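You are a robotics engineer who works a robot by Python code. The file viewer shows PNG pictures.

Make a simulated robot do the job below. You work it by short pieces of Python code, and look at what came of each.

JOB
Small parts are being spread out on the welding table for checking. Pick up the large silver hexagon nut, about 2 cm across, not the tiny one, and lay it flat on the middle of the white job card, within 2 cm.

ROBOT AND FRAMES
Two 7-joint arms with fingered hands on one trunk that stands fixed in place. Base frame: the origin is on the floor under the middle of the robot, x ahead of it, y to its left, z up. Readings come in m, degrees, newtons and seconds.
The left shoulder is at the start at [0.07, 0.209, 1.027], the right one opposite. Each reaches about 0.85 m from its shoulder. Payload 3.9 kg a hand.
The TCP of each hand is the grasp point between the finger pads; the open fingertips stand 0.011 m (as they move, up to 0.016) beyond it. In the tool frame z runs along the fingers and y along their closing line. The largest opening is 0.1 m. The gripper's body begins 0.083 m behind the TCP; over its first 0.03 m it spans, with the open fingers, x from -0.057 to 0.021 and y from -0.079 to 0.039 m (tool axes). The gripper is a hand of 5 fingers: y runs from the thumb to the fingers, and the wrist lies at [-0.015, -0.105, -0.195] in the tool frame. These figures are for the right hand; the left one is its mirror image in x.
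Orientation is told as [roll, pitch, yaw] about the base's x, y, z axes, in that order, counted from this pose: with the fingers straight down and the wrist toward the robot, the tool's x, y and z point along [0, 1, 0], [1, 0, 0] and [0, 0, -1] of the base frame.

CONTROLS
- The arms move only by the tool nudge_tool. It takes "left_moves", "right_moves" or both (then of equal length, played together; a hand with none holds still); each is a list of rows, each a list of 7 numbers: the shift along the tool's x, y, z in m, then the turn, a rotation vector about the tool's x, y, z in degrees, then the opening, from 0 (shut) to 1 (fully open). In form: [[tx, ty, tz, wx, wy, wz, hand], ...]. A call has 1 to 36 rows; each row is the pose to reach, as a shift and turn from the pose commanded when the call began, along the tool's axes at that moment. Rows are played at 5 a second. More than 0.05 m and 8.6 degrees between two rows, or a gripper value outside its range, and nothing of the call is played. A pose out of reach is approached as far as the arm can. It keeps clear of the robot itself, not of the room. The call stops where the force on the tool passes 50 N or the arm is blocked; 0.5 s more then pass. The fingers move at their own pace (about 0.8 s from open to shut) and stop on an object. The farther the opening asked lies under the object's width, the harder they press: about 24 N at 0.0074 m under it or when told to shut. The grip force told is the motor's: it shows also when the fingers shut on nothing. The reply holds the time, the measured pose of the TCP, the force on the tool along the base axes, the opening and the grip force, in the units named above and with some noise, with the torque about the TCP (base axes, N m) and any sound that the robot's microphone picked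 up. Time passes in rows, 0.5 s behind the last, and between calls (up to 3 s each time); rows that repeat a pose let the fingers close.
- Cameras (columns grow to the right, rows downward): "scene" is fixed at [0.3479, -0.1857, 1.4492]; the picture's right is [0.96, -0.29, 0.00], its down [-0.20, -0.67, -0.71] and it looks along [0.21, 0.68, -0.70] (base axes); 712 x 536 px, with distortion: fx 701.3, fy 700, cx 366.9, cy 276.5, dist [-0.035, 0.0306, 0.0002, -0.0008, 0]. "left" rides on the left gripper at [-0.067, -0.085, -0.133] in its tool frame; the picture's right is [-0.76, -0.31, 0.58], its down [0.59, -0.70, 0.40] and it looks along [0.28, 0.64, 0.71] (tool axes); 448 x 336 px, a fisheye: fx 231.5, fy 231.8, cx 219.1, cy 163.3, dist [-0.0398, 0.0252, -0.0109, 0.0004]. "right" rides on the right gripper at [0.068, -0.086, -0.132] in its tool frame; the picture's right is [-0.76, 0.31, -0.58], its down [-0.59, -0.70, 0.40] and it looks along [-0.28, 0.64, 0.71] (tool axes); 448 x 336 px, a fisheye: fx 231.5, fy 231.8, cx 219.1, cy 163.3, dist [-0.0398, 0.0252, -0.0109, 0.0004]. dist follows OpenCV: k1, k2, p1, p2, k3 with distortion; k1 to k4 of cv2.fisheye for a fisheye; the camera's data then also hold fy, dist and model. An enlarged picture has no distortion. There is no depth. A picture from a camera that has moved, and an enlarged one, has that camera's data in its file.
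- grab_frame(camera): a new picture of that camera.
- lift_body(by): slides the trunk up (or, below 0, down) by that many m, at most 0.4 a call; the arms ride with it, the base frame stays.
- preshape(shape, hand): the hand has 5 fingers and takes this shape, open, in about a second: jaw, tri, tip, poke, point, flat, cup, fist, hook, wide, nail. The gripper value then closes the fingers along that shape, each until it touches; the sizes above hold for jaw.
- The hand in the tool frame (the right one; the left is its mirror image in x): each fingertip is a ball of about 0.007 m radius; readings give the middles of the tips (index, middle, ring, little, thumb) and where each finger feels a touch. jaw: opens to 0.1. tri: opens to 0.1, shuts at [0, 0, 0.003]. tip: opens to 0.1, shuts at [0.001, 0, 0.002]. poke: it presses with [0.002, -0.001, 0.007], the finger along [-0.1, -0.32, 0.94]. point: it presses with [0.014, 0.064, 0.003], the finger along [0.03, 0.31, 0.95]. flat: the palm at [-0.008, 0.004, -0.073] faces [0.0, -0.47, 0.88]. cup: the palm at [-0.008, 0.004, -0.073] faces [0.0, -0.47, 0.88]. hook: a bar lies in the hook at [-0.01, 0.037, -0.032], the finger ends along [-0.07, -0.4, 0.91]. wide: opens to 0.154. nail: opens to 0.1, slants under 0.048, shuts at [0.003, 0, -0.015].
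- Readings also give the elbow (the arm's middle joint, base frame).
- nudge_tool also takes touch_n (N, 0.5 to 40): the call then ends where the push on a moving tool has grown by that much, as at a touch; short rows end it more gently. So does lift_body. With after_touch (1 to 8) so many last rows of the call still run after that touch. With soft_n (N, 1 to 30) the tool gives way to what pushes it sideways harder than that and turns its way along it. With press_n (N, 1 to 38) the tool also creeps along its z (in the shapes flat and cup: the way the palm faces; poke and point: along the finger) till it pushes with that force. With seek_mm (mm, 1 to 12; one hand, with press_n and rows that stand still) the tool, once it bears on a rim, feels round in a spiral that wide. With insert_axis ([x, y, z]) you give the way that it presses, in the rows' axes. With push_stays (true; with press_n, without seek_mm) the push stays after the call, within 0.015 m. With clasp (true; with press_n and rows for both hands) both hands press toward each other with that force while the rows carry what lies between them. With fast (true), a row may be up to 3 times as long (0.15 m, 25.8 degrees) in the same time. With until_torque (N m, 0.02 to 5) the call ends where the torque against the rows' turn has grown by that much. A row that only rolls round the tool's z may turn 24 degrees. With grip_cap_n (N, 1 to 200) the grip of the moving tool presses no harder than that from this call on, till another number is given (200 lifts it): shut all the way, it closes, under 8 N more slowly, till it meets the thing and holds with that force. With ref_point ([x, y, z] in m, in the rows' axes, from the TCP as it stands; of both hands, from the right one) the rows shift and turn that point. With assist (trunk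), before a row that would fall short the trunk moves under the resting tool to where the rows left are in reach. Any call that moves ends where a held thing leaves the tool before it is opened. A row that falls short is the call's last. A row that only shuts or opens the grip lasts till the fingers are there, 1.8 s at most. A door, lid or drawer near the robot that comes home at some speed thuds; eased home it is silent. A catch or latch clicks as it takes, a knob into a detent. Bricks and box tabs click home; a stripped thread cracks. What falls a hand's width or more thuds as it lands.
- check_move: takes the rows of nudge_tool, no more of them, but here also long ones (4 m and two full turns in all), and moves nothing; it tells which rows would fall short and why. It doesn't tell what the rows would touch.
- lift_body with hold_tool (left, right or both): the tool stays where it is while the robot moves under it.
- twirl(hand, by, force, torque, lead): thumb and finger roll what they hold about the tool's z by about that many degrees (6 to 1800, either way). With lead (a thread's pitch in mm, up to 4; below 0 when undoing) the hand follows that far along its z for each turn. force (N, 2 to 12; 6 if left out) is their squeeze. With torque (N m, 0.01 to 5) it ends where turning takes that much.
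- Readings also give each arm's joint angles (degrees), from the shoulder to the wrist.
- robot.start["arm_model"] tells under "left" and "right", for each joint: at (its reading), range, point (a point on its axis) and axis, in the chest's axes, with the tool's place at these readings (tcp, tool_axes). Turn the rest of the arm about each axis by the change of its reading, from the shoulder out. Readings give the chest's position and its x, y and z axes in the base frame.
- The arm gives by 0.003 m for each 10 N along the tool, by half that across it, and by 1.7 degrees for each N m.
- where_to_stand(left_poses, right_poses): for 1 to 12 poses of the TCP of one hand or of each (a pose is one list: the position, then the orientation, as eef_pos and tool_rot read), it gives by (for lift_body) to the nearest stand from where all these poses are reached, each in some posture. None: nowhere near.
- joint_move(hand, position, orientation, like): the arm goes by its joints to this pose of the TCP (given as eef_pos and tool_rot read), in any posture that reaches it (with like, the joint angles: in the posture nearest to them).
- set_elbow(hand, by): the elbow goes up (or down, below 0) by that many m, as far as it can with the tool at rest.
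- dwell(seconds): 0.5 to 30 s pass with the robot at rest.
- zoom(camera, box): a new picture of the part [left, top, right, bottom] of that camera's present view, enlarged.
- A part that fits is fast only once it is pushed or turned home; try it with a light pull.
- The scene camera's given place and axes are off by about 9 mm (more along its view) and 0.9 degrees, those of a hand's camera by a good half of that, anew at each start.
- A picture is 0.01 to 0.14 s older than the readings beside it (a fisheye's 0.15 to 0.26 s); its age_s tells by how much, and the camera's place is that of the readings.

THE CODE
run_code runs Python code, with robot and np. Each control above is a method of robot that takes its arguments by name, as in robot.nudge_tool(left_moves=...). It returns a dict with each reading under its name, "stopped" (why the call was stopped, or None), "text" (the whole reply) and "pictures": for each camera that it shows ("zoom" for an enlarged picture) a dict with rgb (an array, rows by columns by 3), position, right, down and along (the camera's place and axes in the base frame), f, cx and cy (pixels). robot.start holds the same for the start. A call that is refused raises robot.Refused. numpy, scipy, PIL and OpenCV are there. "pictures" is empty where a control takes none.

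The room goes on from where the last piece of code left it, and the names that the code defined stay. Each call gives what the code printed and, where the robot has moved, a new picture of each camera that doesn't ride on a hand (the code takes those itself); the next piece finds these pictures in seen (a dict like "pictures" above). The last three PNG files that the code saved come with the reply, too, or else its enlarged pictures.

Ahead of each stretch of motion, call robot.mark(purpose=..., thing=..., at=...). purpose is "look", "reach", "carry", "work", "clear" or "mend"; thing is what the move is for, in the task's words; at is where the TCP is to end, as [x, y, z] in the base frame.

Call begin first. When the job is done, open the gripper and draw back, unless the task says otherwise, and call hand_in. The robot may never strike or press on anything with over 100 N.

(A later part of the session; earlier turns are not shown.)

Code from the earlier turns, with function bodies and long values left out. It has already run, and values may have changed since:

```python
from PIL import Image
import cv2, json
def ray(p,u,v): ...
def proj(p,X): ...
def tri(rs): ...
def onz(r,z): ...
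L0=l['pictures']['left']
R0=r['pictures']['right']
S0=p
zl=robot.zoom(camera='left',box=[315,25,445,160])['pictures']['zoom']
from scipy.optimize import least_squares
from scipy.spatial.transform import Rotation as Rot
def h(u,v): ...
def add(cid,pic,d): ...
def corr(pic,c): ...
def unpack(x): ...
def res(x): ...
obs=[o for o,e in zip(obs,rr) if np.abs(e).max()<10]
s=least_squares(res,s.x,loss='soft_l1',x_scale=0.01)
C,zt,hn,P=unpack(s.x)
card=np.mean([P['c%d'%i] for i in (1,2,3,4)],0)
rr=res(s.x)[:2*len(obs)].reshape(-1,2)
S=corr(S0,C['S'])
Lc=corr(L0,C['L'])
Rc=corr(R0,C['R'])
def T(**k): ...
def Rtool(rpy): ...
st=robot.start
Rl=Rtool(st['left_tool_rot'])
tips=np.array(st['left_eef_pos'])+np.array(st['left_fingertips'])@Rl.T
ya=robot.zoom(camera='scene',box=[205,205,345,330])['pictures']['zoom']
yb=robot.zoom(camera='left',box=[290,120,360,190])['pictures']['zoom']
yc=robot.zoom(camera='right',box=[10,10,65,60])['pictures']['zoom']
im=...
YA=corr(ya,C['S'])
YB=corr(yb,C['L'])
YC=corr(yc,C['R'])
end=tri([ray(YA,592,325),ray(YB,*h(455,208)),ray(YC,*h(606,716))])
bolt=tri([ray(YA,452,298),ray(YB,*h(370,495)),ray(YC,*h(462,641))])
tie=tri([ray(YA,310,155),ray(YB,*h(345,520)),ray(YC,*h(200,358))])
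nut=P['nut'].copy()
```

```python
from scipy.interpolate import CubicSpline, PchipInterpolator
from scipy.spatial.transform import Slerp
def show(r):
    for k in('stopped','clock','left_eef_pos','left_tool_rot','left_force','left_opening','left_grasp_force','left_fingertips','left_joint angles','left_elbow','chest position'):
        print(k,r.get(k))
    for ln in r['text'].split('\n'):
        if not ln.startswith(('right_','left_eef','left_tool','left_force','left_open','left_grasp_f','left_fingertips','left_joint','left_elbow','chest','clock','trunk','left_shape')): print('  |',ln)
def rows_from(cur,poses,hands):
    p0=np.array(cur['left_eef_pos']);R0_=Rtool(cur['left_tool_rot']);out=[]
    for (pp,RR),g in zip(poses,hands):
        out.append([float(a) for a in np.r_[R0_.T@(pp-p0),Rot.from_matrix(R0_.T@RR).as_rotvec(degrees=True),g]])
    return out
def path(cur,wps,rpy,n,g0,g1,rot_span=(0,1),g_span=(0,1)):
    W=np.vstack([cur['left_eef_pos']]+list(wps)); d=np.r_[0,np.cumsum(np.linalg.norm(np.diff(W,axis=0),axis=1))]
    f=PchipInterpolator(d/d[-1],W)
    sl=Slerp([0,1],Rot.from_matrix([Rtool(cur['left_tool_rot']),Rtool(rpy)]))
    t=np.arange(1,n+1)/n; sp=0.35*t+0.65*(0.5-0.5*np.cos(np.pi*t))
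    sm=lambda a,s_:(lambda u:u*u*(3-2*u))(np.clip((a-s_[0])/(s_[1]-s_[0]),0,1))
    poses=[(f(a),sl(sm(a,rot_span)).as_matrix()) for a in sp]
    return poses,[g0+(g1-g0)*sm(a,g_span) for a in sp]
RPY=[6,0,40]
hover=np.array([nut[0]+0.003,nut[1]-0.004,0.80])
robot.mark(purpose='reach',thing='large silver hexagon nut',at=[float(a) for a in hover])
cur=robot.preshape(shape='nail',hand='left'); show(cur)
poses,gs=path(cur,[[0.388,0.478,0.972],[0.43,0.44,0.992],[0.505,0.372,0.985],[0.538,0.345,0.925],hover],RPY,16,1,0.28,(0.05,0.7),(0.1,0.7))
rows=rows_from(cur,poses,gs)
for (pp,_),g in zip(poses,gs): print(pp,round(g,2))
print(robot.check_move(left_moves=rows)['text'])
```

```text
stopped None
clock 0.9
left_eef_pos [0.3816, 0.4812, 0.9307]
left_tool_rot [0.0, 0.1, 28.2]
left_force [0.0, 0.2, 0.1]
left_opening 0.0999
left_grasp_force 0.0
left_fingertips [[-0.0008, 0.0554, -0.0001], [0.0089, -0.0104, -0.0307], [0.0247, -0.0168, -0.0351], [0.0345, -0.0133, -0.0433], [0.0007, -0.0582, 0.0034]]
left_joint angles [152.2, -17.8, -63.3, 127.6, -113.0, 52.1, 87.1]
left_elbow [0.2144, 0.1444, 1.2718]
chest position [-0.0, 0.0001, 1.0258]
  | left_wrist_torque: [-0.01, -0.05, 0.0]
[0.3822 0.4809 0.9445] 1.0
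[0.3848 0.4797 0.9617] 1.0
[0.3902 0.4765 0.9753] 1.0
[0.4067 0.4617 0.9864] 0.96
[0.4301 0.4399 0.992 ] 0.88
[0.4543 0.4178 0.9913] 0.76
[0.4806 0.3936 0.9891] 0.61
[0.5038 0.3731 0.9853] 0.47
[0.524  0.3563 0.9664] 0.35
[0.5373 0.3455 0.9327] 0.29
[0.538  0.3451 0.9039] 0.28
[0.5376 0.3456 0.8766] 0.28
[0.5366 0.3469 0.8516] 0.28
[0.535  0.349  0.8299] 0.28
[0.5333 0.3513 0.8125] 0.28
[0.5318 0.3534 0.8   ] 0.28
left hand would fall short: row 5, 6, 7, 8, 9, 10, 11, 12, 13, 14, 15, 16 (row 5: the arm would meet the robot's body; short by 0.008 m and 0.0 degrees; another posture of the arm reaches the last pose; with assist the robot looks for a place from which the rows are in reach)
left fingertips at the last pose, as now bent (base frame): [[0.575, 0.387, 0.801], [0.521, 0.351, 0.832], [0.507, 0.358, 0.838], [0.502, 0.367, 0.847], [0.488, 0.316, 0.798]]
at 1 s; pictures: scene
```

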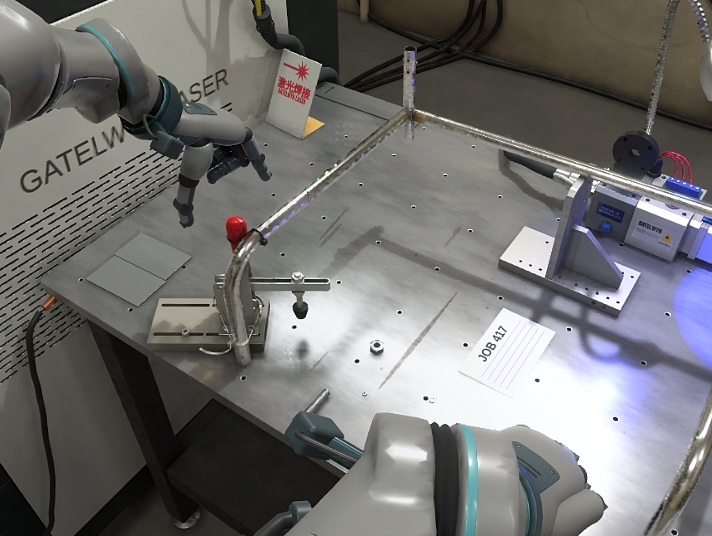

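```python
am=st['arm_model']['left']
def fk(q,chest=np.array([0,0,1.0258])):
    Rm=np.eye(3);t=np.zeros(3);pts=[]
    for i in range(7):
        a=np.array(am['axis'][i]);a=a/np.linalg.norm(a);pt=np.array(am['point'][i])
        pts.append(Rm@pt+t+chest)
        Ri=Rot.from_rotvec(a*np.radians(q[i]-am['at'][i])).as_matrix()
        t=Rm@(pt-Ri@pt)+t;Rm=Rm@Ri
    return Rm@np.array(am['tcp'])+t+chest,Rm@np.array(am['tool_axes']).T,pts
lo,hi=np.array(am['range']).T
def ik(pp,RR,q0,chest=np.array([0,0,1.0258]),w=1e-4,fix=None):
    def f(q):
        a,b,_=fk(q,chest); o=np.r_[(a-pp)*10,Rot.from_matrix(b@RR.T).as_rotvec(),w*(q-q0)]
        return o if fix is None else np.r_[o,0.05*(q[fix[0]]-fix[1])]
    s_=least_squares(f,np.clip(q0,lo+1,hi-1),bounds=(lo,hi));return s_.x,np.abs(s_.fun[:6]).max()
q0=np.array(cur['left_joint angles'])
for nm,pp in (('nut',np.array([.529,.357,.745])),('card',np.array([.69,.305,.745])),('over',np.array([.48,.40,.99]))):
    q=q0.copy()
    for j2 in (-15,0,15,30,45,60):
        q,e=ik(pp,Rtool(RPY),q,fix=(1,j2)); print(nm,q.round(0),round(e,4),fk(q)[2][3])
def chk(wps,rpy,n,**k):
    poses,gs=path(cur,wps,rpy,n,1,0.28,**k); rows=rows_from(cur,poses,gs); print(robot.check_move(left_moves=rows)['text'].split('\n')[0]); return rows
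chk([[0.40,0.485,0.968],[0.47,0.47,0.98],[0.54,0.40,0.975],[0.548,0.352,0.92],hover],RPY,18,rot_span=(0.4,0.9))
chk([[0.40,0.485,0.968],[0.47,0.47,0.98],[0.54,0.40,0.975],[0.548,0.352,0.92],hover],[6,0,28],18,rot_span=(0.4,0.9))
chk([[0.40,0.485,0.968],[0.47,0.47,0.98],[0.54,0.40,0.975],[0.548,0.352,0.92],hover],[0,0,10],18,rot_span=(0.0,0.5))
```

```text
nut [ 134.  -15.  -22.  112. -108.   -2.  147.] 0.0014 [0.2905 0.1447 1.2022]
nut [139.  -0. -13. 112. -95. -18. 130.] 0.0001 [0.2812 0.2152 1.2238]
nut [141.  15.  -5. 112. -95. -33. 127.] 0.0 [0.267  0.2856 1.2236]
nut [141.  30.   3. 112. -97. -47. 125.] 0.0 [0.2493 0.3513 1.203 ]
nut [139.  45.  13. 112. -99. -62. 122.] 0.0 [0.2291 0.4077 1.1634]
nut [ 129.   60.   29.  112. -101.  -77.  120.] 0.0 [0.2074 0.451  1.105 ]
card [114. -15. -25.  69.   5. -29.  56.] 0.0003 [0.3377 0.1465 1.1169]
card [118.  -0.  -4.  69. -38. -36.  84.] 0.0001 [0.3378 0.2109 1.1359]
card [117.  15.  16.  69. -64. -50.  97.] 0.0 [0.3334 0.2753 1.1261]
card [108.  30.  42.  69. -83. -68. 103.] 0.0 [0.324  0.3354 1.0834]
card [  81.   44.   90.   75. -108.  -86.  102.] 0.0599 [0.2938 0.3887 0.9887]
card [  78.   57.   90.   88. -118.  -69.  101.] 0.232 [0.2496 0.4328 0.9886]
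over [ 170.  -16.  -34.  116. -164.   33.  164.] 0.0671 [0.1433 0.1471 1.2991]
over [ 170.   -3.  -35.  110. -164.   41.  153.] 0.2597 [0.1441 0.2124 1.3057]
over [ 170.   10.  -35.  103. -164.   49.  143.] 0.4534 [0.1426 0.2771 1.2977]
over [ 170.   23.  -34.   97. -164.   56.  133.] 0.6386 [0.139  0.3383 1.2754]
over [ 170.   37.  -32.   91. -164.   62.  124.] 0.8048 [0.1334 0.3933 1.2397]
over [ 170.   50.  -28.   87. -164.   66.  116.] 0.9386 [0.1259 0.4394 1.1917]
left hand would fall short: row 12, 13, 14, 15, 16, 17, 18 (row 12: the arm would meet the robot's body; short by 0.027 m and 3.0 degrees; another posture of the arm reaches the last pose; with assist the robot looks for a place from which the rows are in reach)
every row is in reach
every row is in reach
at 1 s; pictures: scene
```

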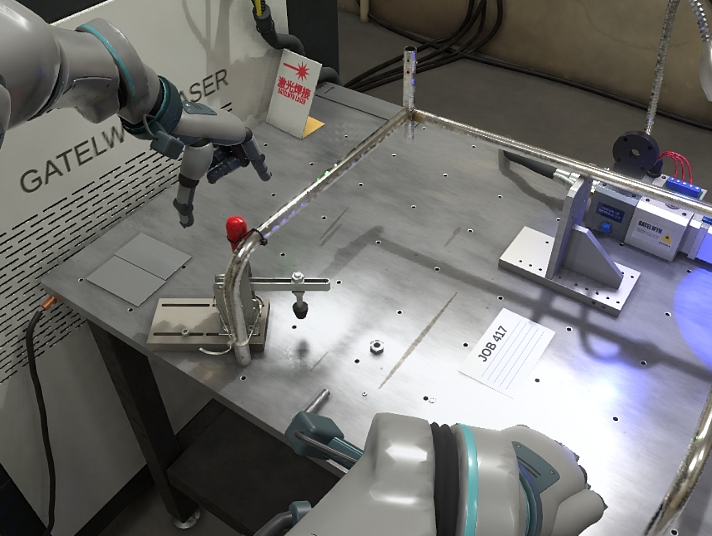

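```python
def full(wps,rpy,n,**k):
    poses,gs=path(cur,wps,rpy,n,1,0.28,**k)
    Rm=Rtool(rpy)
    ext=[np.array([.529,.357,.77]),np.array([.529,.357,.742]),np.array([.529,.357,.78]),np.array([.57,.344,.79]),np.array([.61,.33,.79]),np.array([.65,.318,.79]),np.array([.69,.305,.78]),np.array([.69,.305,.742]),np.array([.69,.305,.79]),np.array([.67,.305,.83])]
    rows=rows_from(cur,poses+[(e,Rm) for e in ext],gs+[.28]*len(ext)); print(rpy,k,robot.check_move(left_moves=rows)['text'].split('\n')[0])
W1=[[0.40,0.485,0.968],[0.47,0.47,0.98],[0.54,0.40,0.975],[0.548,0.352,0.92],hover]
for rpy in ([6,0,40],[6,0,35],[6,0,30],[0,0,40]):
    for rs in ((0.6,1.0),(0.72,1.0)):
        full(W1,rpy,18,rot_span=rs)
```

```text
[6, 0, 40] {'rot_span': (0.6, 1.0)} left hand would fall short: row 14, 15, 16, 17, 18, 19, 20, 21, 22, 23, 24, 25, 26, 27, 28 (row 14: the arm would meet the robot's body; short by 0.02 m and 3.0 degrees; another posture of the arm reaches the last pose; with assist the robot looks for a place from which the rows are in reach)
[6, 0, 40] {'rot_span': (0.72, 1.0)} left hand would fall short: row 15, 16, 17, 18, 19, 21, 22, 23, 24, 25, 26, 27, 28 (row 15: the arm would meet the robot's body; short by 0.02 m and 3.0 degrees; another posture of the arm reaches the last pose; with assist the robot looks for a place from which the rows are in reach)
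[6, 0, 35] {'rot_span': (0.6, 1.0)} left hand would fall short: row 16, 22, 23, 24, 25, 26, 27, 28 (row 16: the arm would meet the robot's body; short by 0.015 m and 1.0 degrees; another posture of the arm reaches the last pose; with assist the robot looks for a place from which the rows are in reach)
[6, 0, 35] {'rot_span': (0.72, 1.0)} left hand would fall short: row 22, 23, 24, 25, 26, 27, 28 (row 22: the arm would meet the robot's body; short by 0.011 m and 0.0 degrees; another posture of the arm reaches the last pose; with assist the robot looks for a place from which the rows are in reach)
[6, 0, 30] {'rot_span': (0.6, 1.0)} left hand would fall short: row 24, 25, 26, 27, 28 (row 24: the arm would meet the robot's body; short by 0.03 m and 0.0 degrees; another posture of the arm reaches the last pose; with assist the robot looks for a place from which the rows are in reach)
[6, 0, 30] {'rot_span': (0.72, 1.0)} left hand would fall short: row 24, 25, 26, 27, 28 (row 24: the arm would meet the robot's body; short by 0.03 m and 0.0 degrees; another posture of the arm reaches the last pose; with assist the robot looks for a place from which the rows are in reach)
[0, 0, 40] {'rot_span': (0.6, 1.0)} left hand would fall short: row 23, 24, 25, 26, 27, 28 (row 23: the arm would meet the robot's body; short by 0.043 m and 0.0 degrees; another posture of the arm reaches the last pose; with assist the robot looks for a place from which the rows are in reach)
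[0, 0, 40] {'rot_span': (0.72, 1.0)} left hand would fall short: row 23, 24, 25, 26, 27, 28 (row 23: the arm would meet the robot's body; short by 0.031 m and 0.0 degrees; another posture of the arm reaches the last pose; with assist the robot looks for a place from which the rows are in reach)
at 1 s; pictures: scene
```

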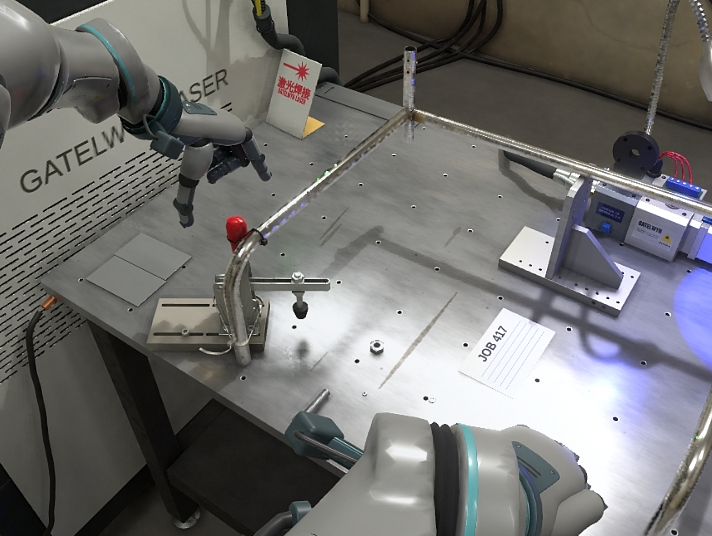

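```python
def full2(wps,rpy,yaw2,n,**k):
    poses,gs=path(cur,wps,rpy,n,1,0.28,**k)
    ext=[([.529,.357,.77],0),([.529,.357,.738],0),([.529,.357,.78],0),([.56,.347,.79],.2),([.59,.337,.79],.4),([.62,.328,.79],.6),([.655,.318,.79],.8),([.69,.305,.78],1),([.69,.305,.738],1),([.69,.305,.79],1),([.67,.305,.83],1)]
    ps=[(np.array(e),Rot.from_euler('z',(yaw2-rpy[2])*a,degrees=True).as_matrix()@Rtool(rpy)) for e,a in ext]
    rows=rows_from(cur,poses+ps,gs+[.28]*len(ext)); print(rpy,yaw2,k,robot.check_move(left_moves=rows)['text'].split('\n')[0][:170])
W1=[[0.40,0.485,0.968],[0.47,0.47,0.98],[0.54,0.40,0.975],[0.546,0.355,0.92],hover]
for rpy in ([6,0,36],[6,0,33],[4,0,38],[4,0,35]):
    for y2 in (10,0):
        full2(W1,rpy,y2,18,rot_span=(0.65,1.0))
q=q0.copy()
poses,gs=path(cur,W1,[5,0,35],18,1,0.28,rot_span=(0.65,1.0))
for pp,RR in poses:
    q,e=ik(pp,RR,q); print(pp,q.round(0),round(e,3),fk(q)[2][3])
```

```text
[6, 0, 36] 10 {'rot_span': (0.65, 1.0)} left hand would fall short: row 16, 17, 18 (row 16: the arm would meet the robot's body; short by 0.017 m and 1.0 degrees; another posture of the arm reaches the last pos
[6, 0, 36] 0 {'rot_span': (0.65, 1.0)} left hand would fall short: row 16, 17, 18 (row 16: the arm would meet the robot's body; short by 0.017 m and 1.0 degrees; another posture of the arm reaches the last pos
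[6, 0, 33] 10 {'rot_span': (0.65, 1.0)} every row is in reach
[6, 0, 33] 0 {'rot_span': (0.65, 1.0)} every row is in reach
[4, 0, 38] 10 {'rot_span': (0.65, 1.0)} left hand would fall short: row 16, 17 (row 16: the arm would meet the robot's body; short by 0.007 m and 1.0 degrees; another posture of the arm reaches the last pose; w
[4, 0, 38] 0 {'rot_span': (0.65, 1.0)} left hand would fall short: row 16, 17 (row 16: the arm would meet the robot's body; short by 0.007 m and 1.0 degrees; another posture of the arm reaches the last pose; w
[4, 0, 35] 10 {'rot_span': (0.65, 1.0)} every row is in reach
[4, 0, 35] 0 {'rot_span': (0.65, 1.0)} every row is in reach
[0.3846 0.4829 0.9421] [ 152.  -18.  -64.  126. -116.   54.   89.] 0.0 [0.213  0.1437 1.2691]
[0.3904 0.4844 0.9565] [ 152.  -19.  -65.  124. -119.   56.   92.] 0.0 [0.2131 0.1403 1.2681]
[0.3997 0.485  0.9679] [ 151.  -20.  -66.  121. -121.   57.   95.] 0.0 [0.2154 0.138  1.2661]
[0.4165 0.4834 0.9735] [ 150.  -20.  -65.  119. -121.   58.   98.] 0.0 [0.222  0.1361 1.2614]
[0.4422 0.4782 0.978 ] [ 147.  -21.  -65.  115. -121.   58.  102.] 0.0 [0.232  0.1326 1.2535]
[0.4691 0.4703 0.98  ] [ 144.  -21.  -64.  111. -121.   59.  106.] 0.0 [0.2422 0.1285 1.2444]
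[0.4943 0.456  0.9796] [ 142.  -23.  -62.  109. -121.   59.  111.] 0.0 [0.2495 0.1204 1.2352]
[0.5198 0.4327 0.9783] [ 145.  -23.  -56.  106. -125.   53.  120.] 0.0 [0.24   0.1187 1.2423]
[0.5374 0.4076 0.976 ] [ 149.  -23.  -49.  105. -129.   48.  128.] 0.0 [0.2294 0.1167 1.2494]
[0.5427 0.3845 0.9668] [ 152.  -23.  -43.  107. -132.   43.  135.] 0.0 [0.2176 0.1146 1.2565]
[0.5454 0.3619 0.9401] [ 153.  -23.  -36.  110. -131.   36.  138.] 0.0 [0.2138 0.1124 1.258 ]
[0.5459 0.3548 0.9134] [ 152.  -23.  -34.  112. -127.   31.  139.] 0.0 [0.2205 0.1114 1.2533]
[0.5449 0.3542 0.8893] [ 150.  -23.  -32.  113. -125.   26.  141.] 0.0 [0.2292 0.1107 1.247 ]
[0.5428 0.3538 0.8661] [ 147.  -23.  -31.  114. -123.   22.  144.] 0.0 [0.2379 0.1101 1.2402]
[0.54   0.3535 0.8448] [ 145.  -23.  -29.  114. -121.   18.  145.] 0.0 [0.2463 0.1095 1.2331]
[0.537  0.3534 0.8262] [ 143.  -22.  -28.  115. -119.   14.  146.] 0.0 [0.2531 0.1132 1.2288]
[0.5341 0.3534 0.8111] [ 143.  -20.  -26.  115. -117.   10.  145.] 0.0 [0.258  0.1222 1.2284]
[0.5318 0.3534 0.8   ] [ 143.  -17.  -24.  115. -115.    6.  145.] 0.0 [0.261  0.1342 1.2303]
at 1 s; pictures: scene
```

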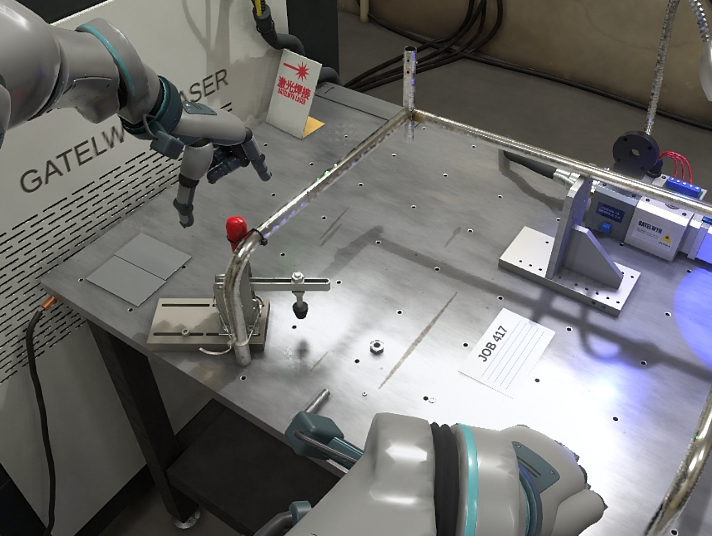

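```python
RPY=[5,0,34]
hover=np.array([0.531,0.3545,0.785])
W1=[[0.40,0.485,0.968],[0.47,0.47,0.98],[0.536,0.40,0.975],[0.544,0.355,0.92],hover]
poses,gs=path(cur,W1,RPY,19,1,0.28,rot_span=(0.62,1.0),g_span=(0.1,0.7))
rows=rows_from(cur,poses,gs)
t=robot.check_move(left_moves=rows)['text'];print(t)
if t.startswith('every row'):
    robot.mark(purpose='reach',thing='large silver hexagon nut',at=[float(a) for a in hover])
    cur=robot.nudge_tool(left_moves=rows); show(cur)
    L1=robot.grab_frame(camera='left')['pictures']['left']
    uv=proj(L1,nut)[0];print(uv)
    z=robot.zoom(camera='left',box=[int(uv[0]-70),int(uv[1]-60),int(uv[0]+70),int(uv[1]+80)])['pictures']['zoom'];L1z=z
    Image.fromarray(L1['rgb']).resize((896,672),Image.BICUBIC).save('l1.png')
    Image.fromarray(z['rgb']).resize((896,896),Image.BICUBIC).save('l1z.png')
    S1z=robot.zoom(camera='scene',box=[300,255,440,375])['pictures']['zoom']; Image.fromarray(S1z['rgb']).save('s1z.png')
```

```text
every row is in reach
left fingertips at the last pose, as now bent (base frame): [[0.578, 0.384, 0.786], [0.52, 0.353, 0.817], [0.507, 0.362, 0.823], [0.503, 0.372, 0.832], [0.483, 0.322, 0.783]]
stopped None
clock 5.8
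left_eef_pos [0.532, 0.3532, 0.787]
left_tool_rot [4.7, 0.0, 33.8]
left_force [-0.2, -0.1, 0.6]
left_opening 0.0271
left_grasp_force 0.2
left_fingertips [[-0.0021, 0.0211, -0.0126], [0.0093, -0.0117, -0.0323], [0.0235, -0.0162, -0.041], [0.0332, -0.0155, -0.0484], [-0.0031, -0.0219, -0.015]]
left_joint angles [143.0, -10.4, -19.8, 115.3, -122.5, -1.0, 150.5]
left_elbow [0.2646, 0.1633, 1.2379]
chest position [0.0001, -0.0, 1.0261]
  | left_wrist_torque: [-0.02, 0.01, 0.02]
  | left joints allow a turn about the tool's z of: [150.0, 0.0]
[243.3844 219.4289]
at 6 s; pictures: scene, l1.png, l1z.png, s1z.png
```

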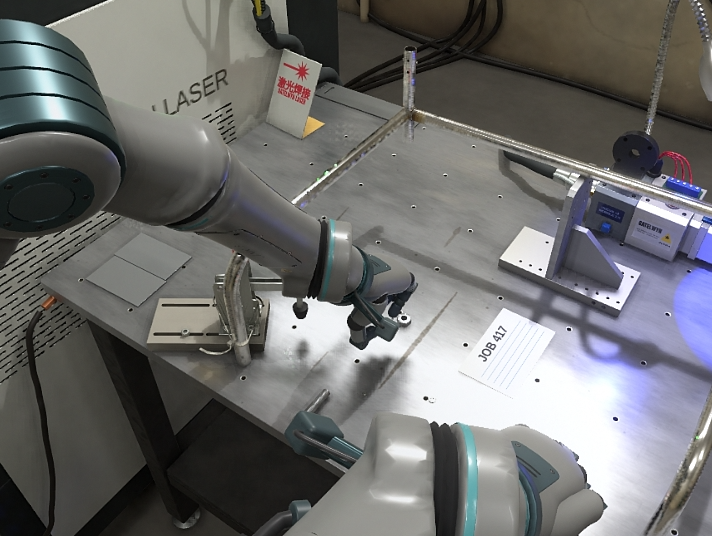

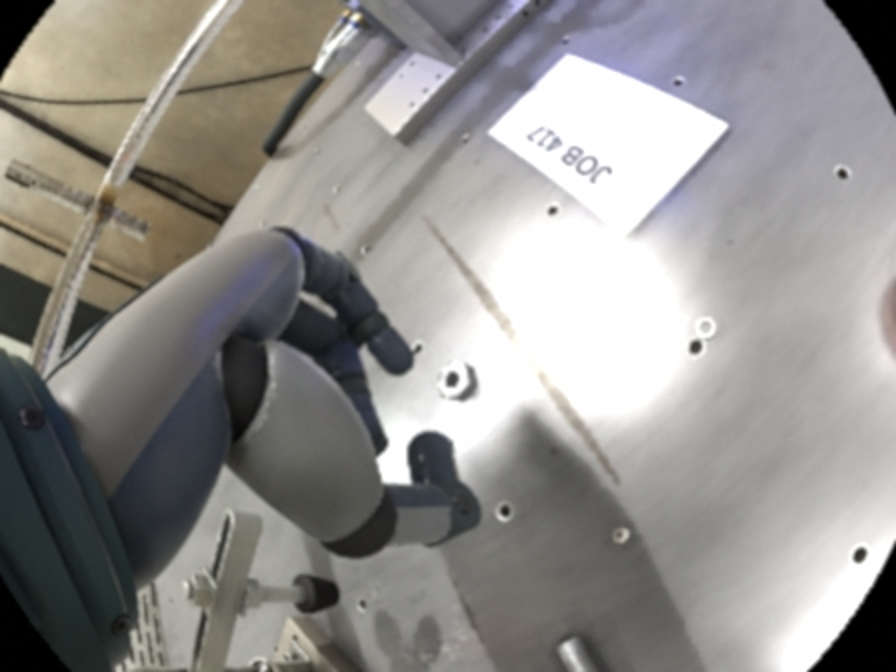

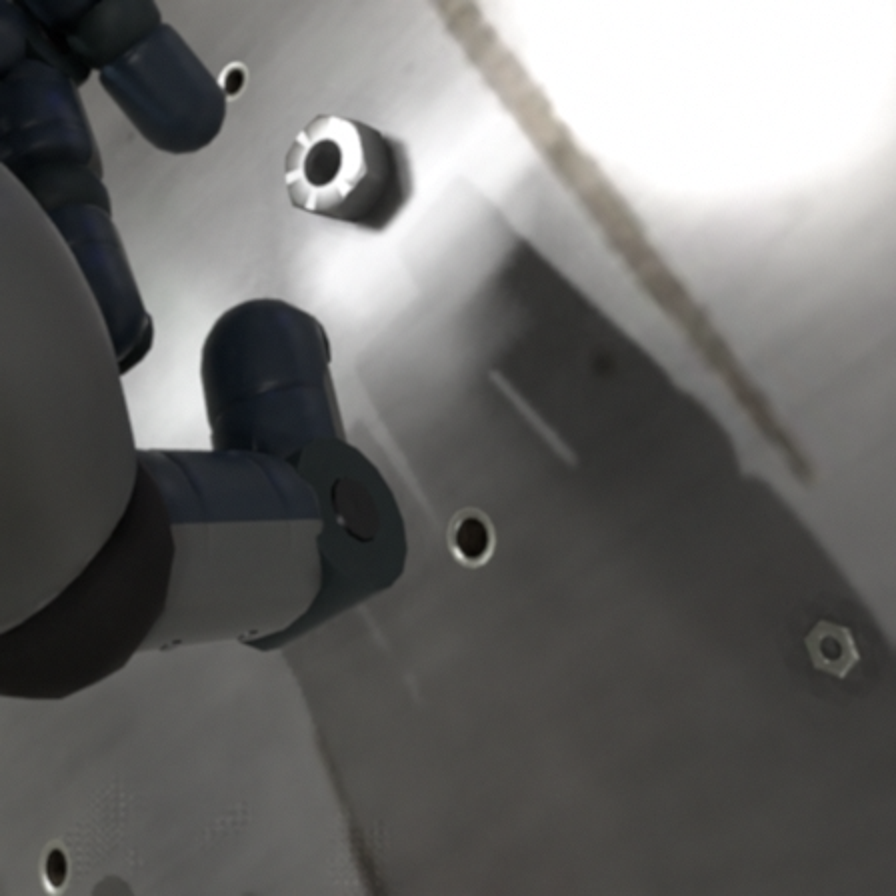

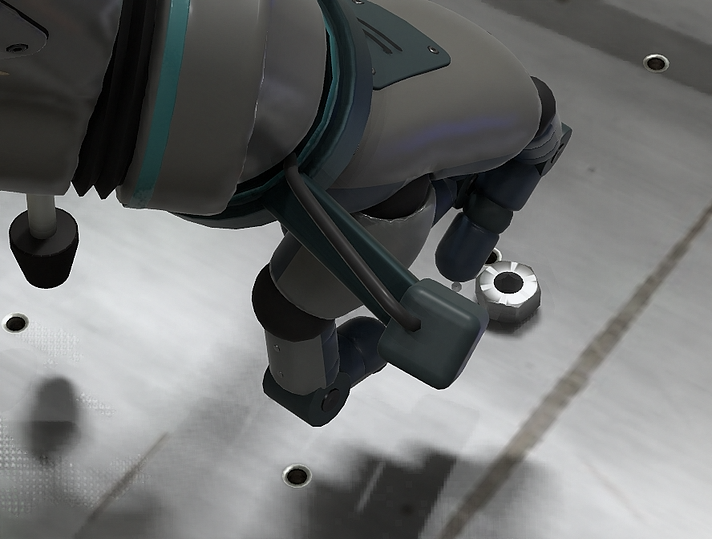

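```python
S1=corr(S1z,C['S'])
print('scene',onz(ray(S1,508,283),zt+hn))
print('hand raw',onz(ray(L1z,*h(323,161)),zt+hn))
print('A raw',onz(ray(L1z,*h(471,537)),zt),P['A'],'B',onz(ray(L1z,*h(234,79)),zt),P['B'])
sa=robot.zoom(camera='scene',box=[375,290,435,350])['pictures']['zoom']; Image.fromarray(sa['rgb']).save('sa.png')
la=robot.zoom(camera='left',box=[185,160,265,240])['pictures']['zoom']; Image.fromarray(la['rgb']).resize((896,896),Image.BICUBIC).save('la.png')
rb=robot.zoom(camera='right',box=[55,35,125,105])['pictures']['zoom']; Image.fromarray(rb['rgb']).resize((896,896),Image.BICUBIC).save('rb.png')
```

```text
scene [0.5771 0.391  0.7485]
hand raw [0.5574 0.3816 0.7485]
A raw [0.4976 0.3486 0.7402] [0.4988 0.3459 0.7402] B [0.5797 0.4165 0.7402] [0.5775 0.4101 0.7402]
at 6 s; pictures: sa.png, la.png, rb.png
```

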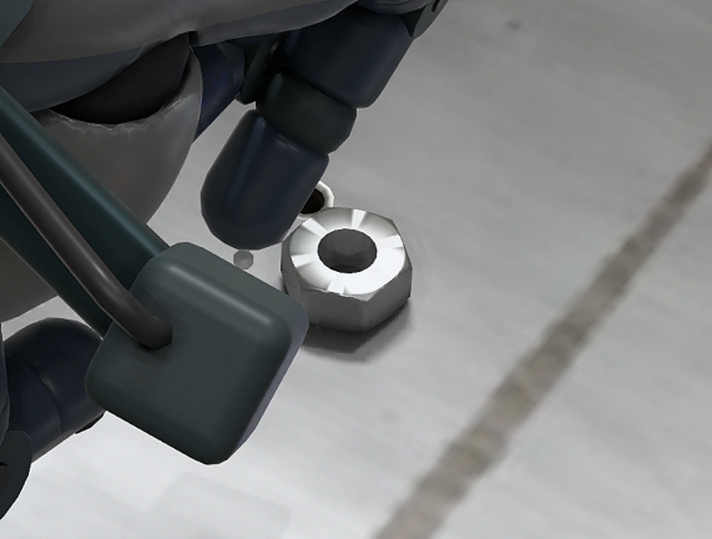

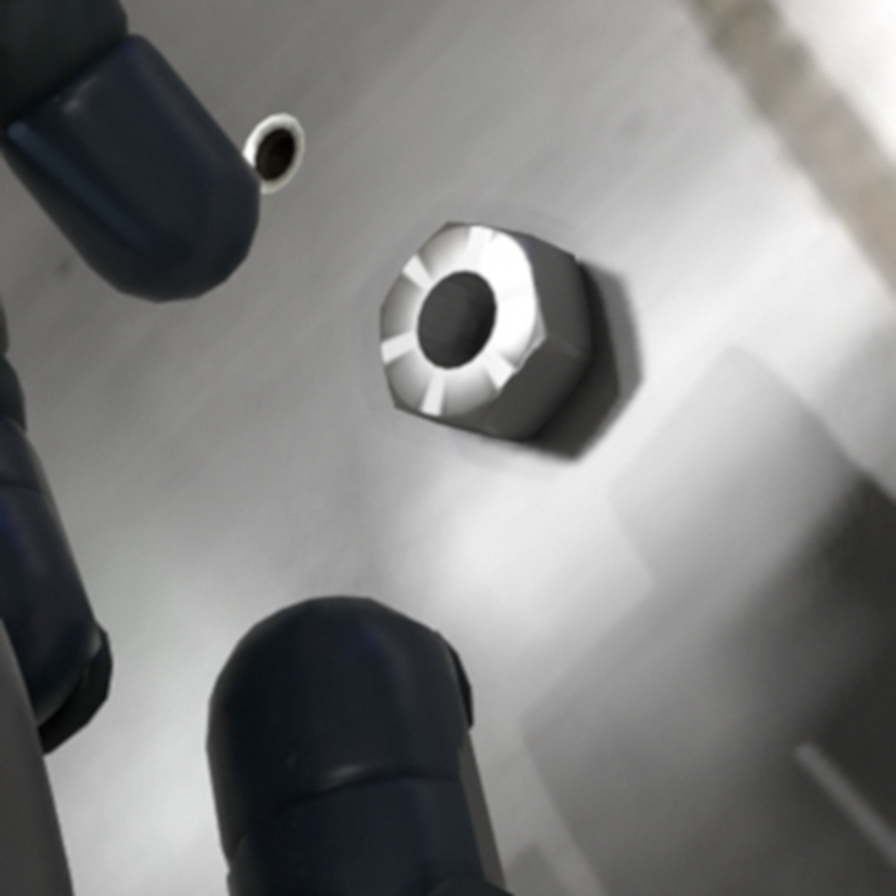

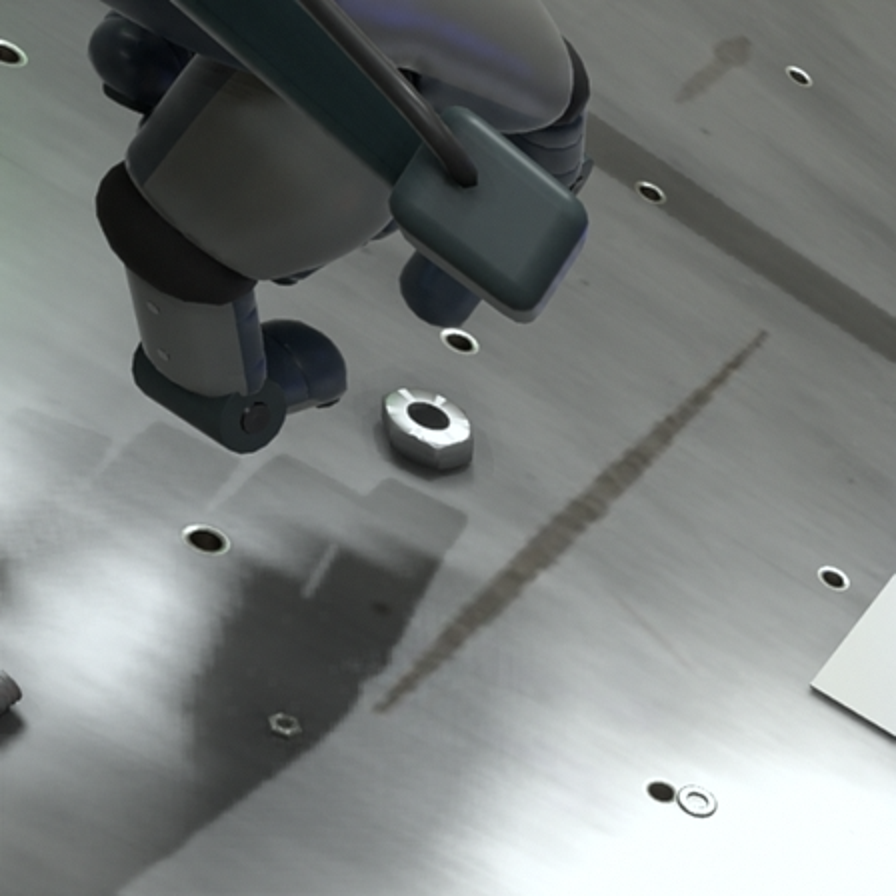

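```python
SA=corr(sa,C['S']);RB=corr(rb,C['R'])
# left correction carried in the tool frame
Rl0=Rtool(st['left_tool_rot'])
def corrL(pic,rd):
    D=Rtool(rd['left_tool_rot'])@Rl0.T
    return corr(pic,np.r_[D@C['L'][:3],D@C['L'][3:]])
LA=corrL(la,cur)
rs=[ray(SA,347,250),ray(LA,*h(456,319)),ray(RB,*h(427,415))]
print(tri(rs));print([onz(r_,zt+hn) for r_ in rs])
print('B',[onz(r_,zt) for r_ in (ray(SA,311,201),ray(LA,*h(275,153)),ray(RB,*h(460,341)))],P['B'])
print(sa['f'],la['f'],rb['f'],sa['age_s'],la['age_s'],rb['age_s'],S1z['age_s'],L1z['age_s'])
print(proj(SA,P['B']),proj(SA,P['nut']))
```

```text
(array([0.5779, 0.422 , 0.7044]), [0.0135, 0.0114, 0.0021])
[array([0.5773, 0.3914, 0.7485]), array([0.5526, 0.3804, 0.7485]), array([0.5556, 0.3761, 0.7485])]
B [array([0.5781, 0.4092, 0.7402]), array([0.5742, 0.4145, 0.7402]), array([0.5777, 0.4098, 0.7402])] [0.5775 0.4101 0.7402]
6280.4 1227.7 760.4 0.097 0.196 0.197 0.097 0.196
[[305.2129 197.3136]] [[102.9425 492.937 ]]
at 6 s; pictures: none, as the robot has not moved
```

```python
robot.mark(purpose='look',thing='large silver hexagon nut',at=[float(a) for a in cur['left_eef_pos']])
cur=robot.dwell(seconds=0.6); show(cur)
sa=robot.zoom(camera='scene',box=[375,280,445,350])['pictures']['zoom']; Image.fromarray(sa['rgb']).save('sa.png')
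la=robot.zoom(camera='left',box=[175,135,265,225])['pictures']['zoom']; Image.fromarray(la['rgb']).resize((896,896),Image.BICUBIC).save('la.png')
rb=robot.zoom(camera='right',box=[65,35,125,95])['pictures']['zoom']; Image.fromarray(rb['rgb']).resize((896,896),Image.BICUBIC).save('rb.png')
```

```text
stopped None
clock 6.4
left_eef_pos [0.5316, 0.3536, 0.7872]
left_tool_rot [4.7, 0.0, 33.8]
left_force [0.0, -0.5, -0.3]
left_opening 0.0271
left_grasp_force 0.0
left_fingertips [[-0.0021, 0.0211, -0.0126], [0.0093, -0.0117, -0.0323], [0.0235, -0.0162, -0.041], [0.0332, -0.0155, -0.0484], [-0.0031, -0.0219, -0.015]]
left_joint angles [143.0, -10.3, -19.8, 115.4, -122.6, -1.1, 150.5]
left_elbow [0.2652, 0.1677, 1.2387]
chest position [-0.0, -0.0, 1.0261]
  | left_mean force: [-0.08, -0.07, -0.15]
  | left_wrist_torque: [-0.03, -0.01, -0.01]
at 6 s; pictures: scene, sa.png, la.png, rb.png
```

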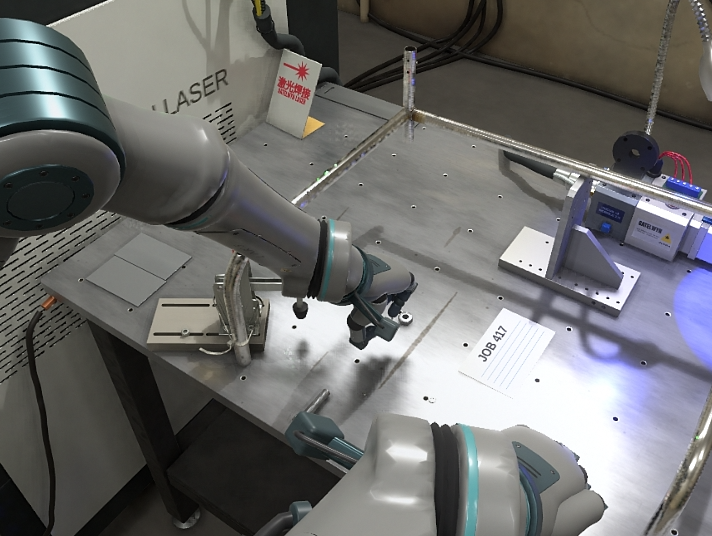

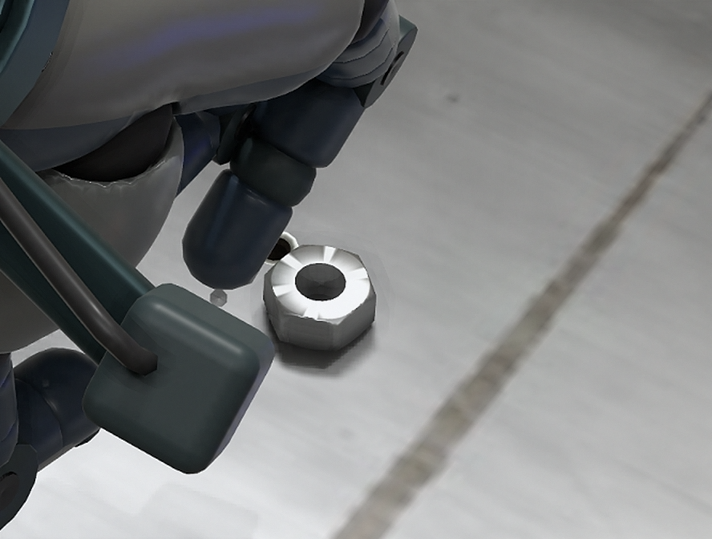

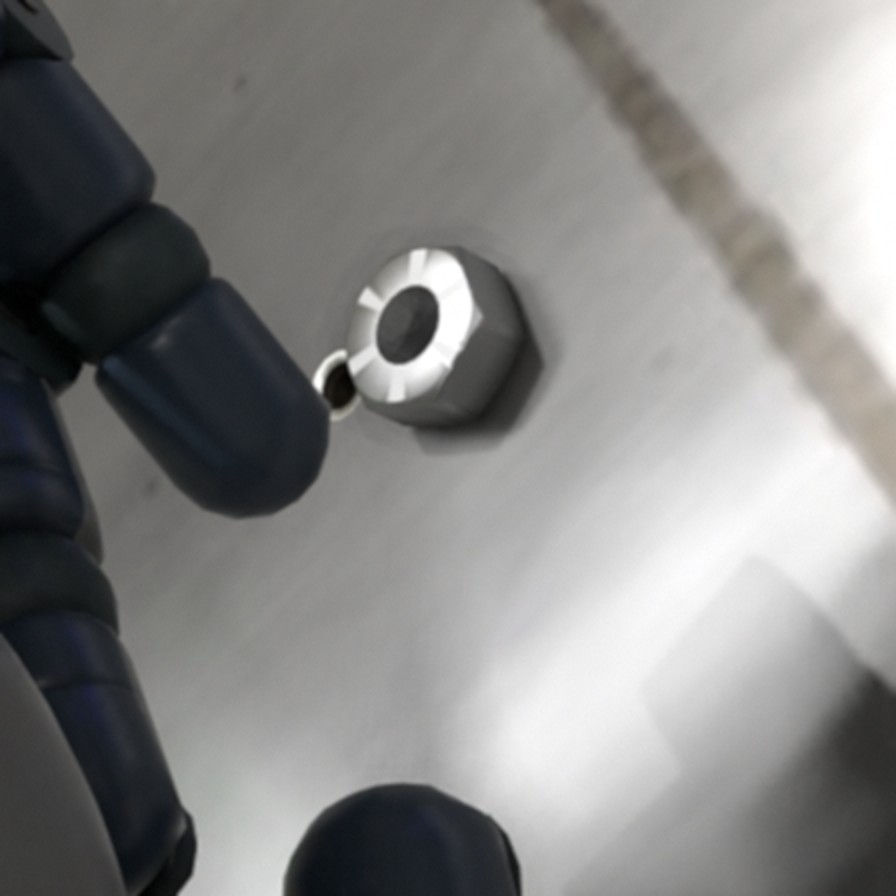

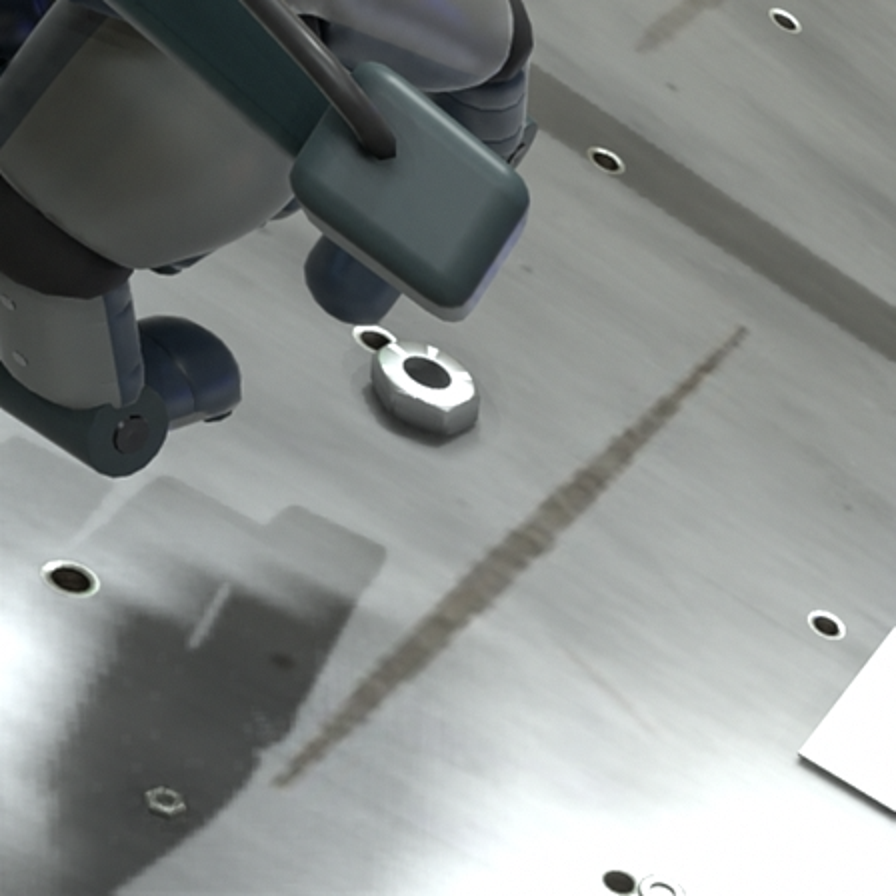

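```python
obs1=list(obs); obs=list(obs1)
add('S',sa,dict(nut2=(320,282)))
add('R',rb,dict(nut2=h(427,372),A=h(70,579),I=h(605,160),J=h(785,20),D=h(826,625)))
add('L1',la,dict(nut2=h(407,324),B=h(339,385)))
add('L1',L1z,dict(A=h(471,537),B=h(234,79),tiny=h(831,648)))
add('L1',L1,dict(C=h(696,347),D=h(553,210),wash=h(705,327),H=h(679,81),F=h(466,137),c1=h(489,132),c2=h(570,54),c3=h(730,125),I=h(365,249)))
names=sorted({o[2] for o in obs if o[2]!='N'}); obs=[o for o in obs if o[2]!='N']
Rl1=Rtool(cur['left_tool_rot']);Dm=Rl1@Rl0.T
tips1=np.array(cur['left_eef_pos'])+np.array(cur['left_fingertips'])@Rl1.T
tobs=[('S',sa,0,(228,243),5),('L1',la,0,h(250,438),4),('R',rb,4,h(190,370),3),('R',rb,0,h(352,277),3),('L1',L1z,4,h(267,365),4)]
def unpack(x):
    C={'S':x[0:6],'L':x[6:12],'R':x[12:18]}; zt=x[18]; hn=x[19]
    C['L1']=np.r_[Dm@x[6:9],Dm@x[9:12]]+x[-6:]
    P={}
    for i,n in enumerate(names):
        dz={'nut':hn,'nut2':hn,'tiny':0.0025,'wash':0.001}.get(n,0.001 if n[0]=='c' else 0)
        P[n]=np.array([x[20+2*i],x[21+2*i],zt+dz])
    return C,zt,hn,P
def res(x):
    C,zt,hn,P=unpack(x); out=[]
    for cid,pic,n,u,v in obs: out+=list((proj(corr(pic,C[cid]),P[n])[0]-[u,v])/(0.8 if pic is not S0 else 0.5))
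    for cid,pic,k,uv,sg in tobs: out+=list((proj(corr(pic,C[cid]),tips1[k])[0]-uv)/sg)
    out+=list(C['S'][:3]/0.006)+list(C['S'][3:]/np.radians(0.55))
    for k in 'LR': out+=list(C[k][:3]/0.003)+list(C[k][3:]/np.radians(0.35))
    out+=list(x[-6:-3]/0.0005)+list(x[-3:]/np.radians(0.1))
    return np.array(out)
x0=np.r_[C['S'],C['L'],C['R'],zt,hn,np.concatenate([P.get(n,np.array([.58,.39]))[:2] for n in names]),np.zeros(6)]
s=least_squares(res,x0,loss='soft_l1',x_scale=0.01)
C,zt,hn,P=unpack(s.x); print(zt,hn)
for k in C: print(k,C[k][:3],np.degrees(C[k][3:]))
e=res(s.x); rr=e[:2*len(obs)].reshape(-1,2)
for o,a in zip(obs,rr):
    if np.abs(a).max()>1.5: print(o[0],o[2],a)
print('tips',e[2*len(obs):2*len(obs)+10])
nut=P['nut2'];card=np.mean([P['c%d'%i] for i in (1,2,3,4)],0);print(nut,card)
SA=corr(sa,C['S']);LA=corr(la,C['L1']);RB=corr(rb,C['R'])
print([onz(r_,zt+hn) for r_ in (ray(SA,320,282),ray(LA,*h(407,324)),ray(RB,*h(427,372)))])
for pic,uvs in ((SA,[(328,247),(364,262),(359,303),(312,316),(276,298),(284,262)]),(LA,[h(417,258),h(464,303),h(446,366),h(397,394),h(355,362),h(366,297)])):
    print([round(float(np.degrees(np.arctan2(*(onz(ray(pic,*uv),zt+hn)-nut)[[1,0]]))),0) for uv in uvs])
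for pic,uvs in ((SA,[(332,324),(279,317),(376,293),(358,255)]),(LA,[h(482,317),h(436,402)])):
    print([(round(float(np.degrees(np.arctan2(*(onz(ray(pic,*uv),zt+hn-.001)-nut)[[1,0]]))),0),round(float(np.linalg.norm((onz(ray(pic,*uv),zt+hn-.001)-nut)[:2])),4)) for uv in uvs])
# rectified top view
def topview(pic,c,z,half=0.02,n=500):
    g=np.linspace(-half,half,n);X,Y=np.meshgrid(g,-g)
    uv=proj(pic,np.c_[c[0]+X.ravel(),c[1]+Y.ravel(),np.full(n*n,z)]).astype(np.float32)
    return cv2.remap(pic['rgb'],uv[:,0].reshape(n,n),uv[:,1].reshape(n,n),cv2.INTER_CUBIC)
Image.fromarray(np.hstack([topview(SA,nut,zt+hn-.0005),topview(LA,nut,zt+hn-.0005)])).save('top.png')
```

```text
0.7482085429732035 0.008266394428290942
S [ 0.0029  0.003  -0.0062] [-0.5719  0.1751  0.0018]
L [ 0.0017 -0.0011  0.0001] [-0.34    1.0039 -0.6447]
R [0.0026 0.0001 0.0063] [-0.177   0.1353 -0.1873]
L1 [ 0.0018 -0.0008 -0.0003] [-0.4491  1.1007 -0.6473]
R c2 [0.3474 2.3313]
L1 B [-2.6639  1.8727]
L1 F [-0.4039  1.6353]
L1 c2 [-1.7807  0.2053]
tips [-0.6589  0.6156 -0.3777 -1.5039 -0.0315 -0.6669 -0.2906  0.6901  0.1965
 -0.2418]
[0.5771 0.3869 0.7565] [0.6848 0.2999 0.7492]
[array([0.5772, 0.3867, 0.7565]), array([0.5769, 0.3872, 0.7565]), array([0.5773, 0.387 , 0.7565])]
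[60.0, 13.0, -54.0, -118.0, -170.0, 126.0]
[1.0, -81.0, -133.0, 177.0, 117.0, 61.0]
[(-95.0, 0.0089), (-152.0, 0.0101), (-27.0, 0.0098), (28.0, 0.0098)]
[(-91.0, 0.0089), (-155.0, 0.0097)]
at 6 s; pictures: top.png
```

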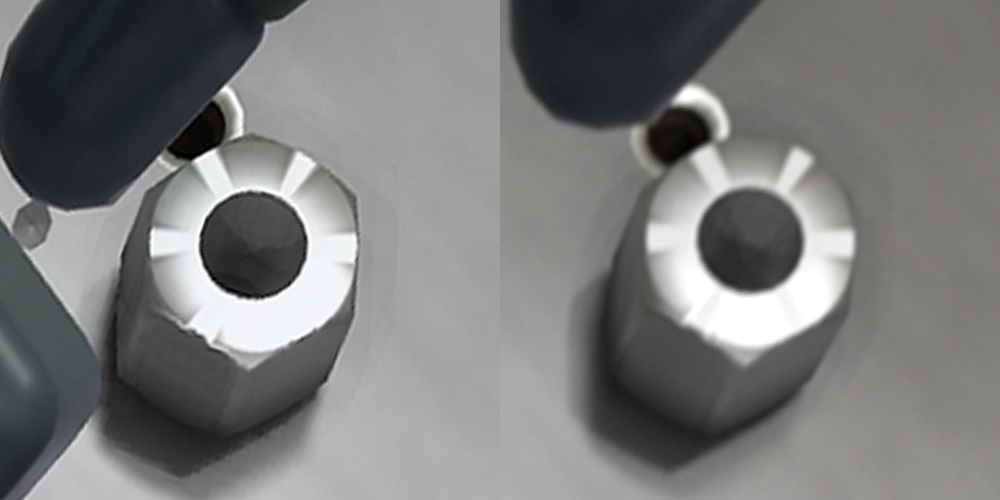

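```python
off=np.array([-0.0028,-0.0004,-0.014])
def tcp_for(xy,z,rpy):
    o=Rtool(rpy)@off; return np.array([xy[0]-o[0],xy[1]-o[1],z])
def test(rpy,yaw2):
    tg=tcp_for(nut,zt+0.012,rpy)
    poses,gs=path(cur,[[*(0.3*np.array(cur['left_eef_pos'][:2])+0.7*tg[:2]),0.781],tg],rpy,7,.28,.28,rot_span=(0,0.9))
    ps=[(tcp_for(nut,zt-0.008,rpy),Rtool(rpy)),(tcp_for(nut,zt+0.03,rpy),Rtool(rpy))]
    for a in (.25,.5,.75,1):
        r2=[rpy[0],rpy[1],rpy[2]+(yaw2-rpy[2])*a]; ps.append((tcp_for(nut+(card-nut)*a,zt+.035,r2),Rtool(r2)))
    ps+= [(tcp_for(card,zt-.008,r2),Rtool(r2)),(tcp_for(card,zt+.04,r2),Rtool(r2)),(tcp_for(card-[.03,0,0],zt+.1,r2),Rtool(r2))]
    rows=rows_from(cur,poses+ps,gs+[.28]*len(ps)); print(rpy,yaw2,robot.check_move(left_moves=rows)['text'].split('\n')[0][:250])
for rpy,y2 in (([0,0,59],35),([0,0,59],20),([0,0,55],30),([0,0,50],30),([6,0,5],5)):
    test(rpy,y2)
q=np.array(cur['left_joint angles'])
for j2 in (-10,0,15,30):
    q,e=ik(tcp_for(nut,zt,[0,0,59]),Rtool([0,0,59]),q,fix=(1,j2)); print(q.round(0),round(e,4),fk(q)[2][3])
```

```text
[0, 0, 59] 35 every row is in reach
[0, 0, 59] 20 every row is in reach
[0, 0, 55] 30 every row is in reach
[0, 0, 50] 30 every row is in reach
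[6, 0, 5] 5 every row is in reach
[128. -10. -24.  98. -22. -15.  84.] 0.0006 [0.3108 0.1704 1.1821]
[132.  -0. -15.  98. -53. -23. 110.] 0.0001 [0.3034 0.2166 1.1971]
[135.  15.  -4.  98. -72. -37. 124.] 0.0 [0.2885 0.2855 1.1997]
[134.  30.   7.  98. -82. -52. 129.] 0.0 [0.2705 0.3497 1.1801]
at 6 s; pictures: scene
```

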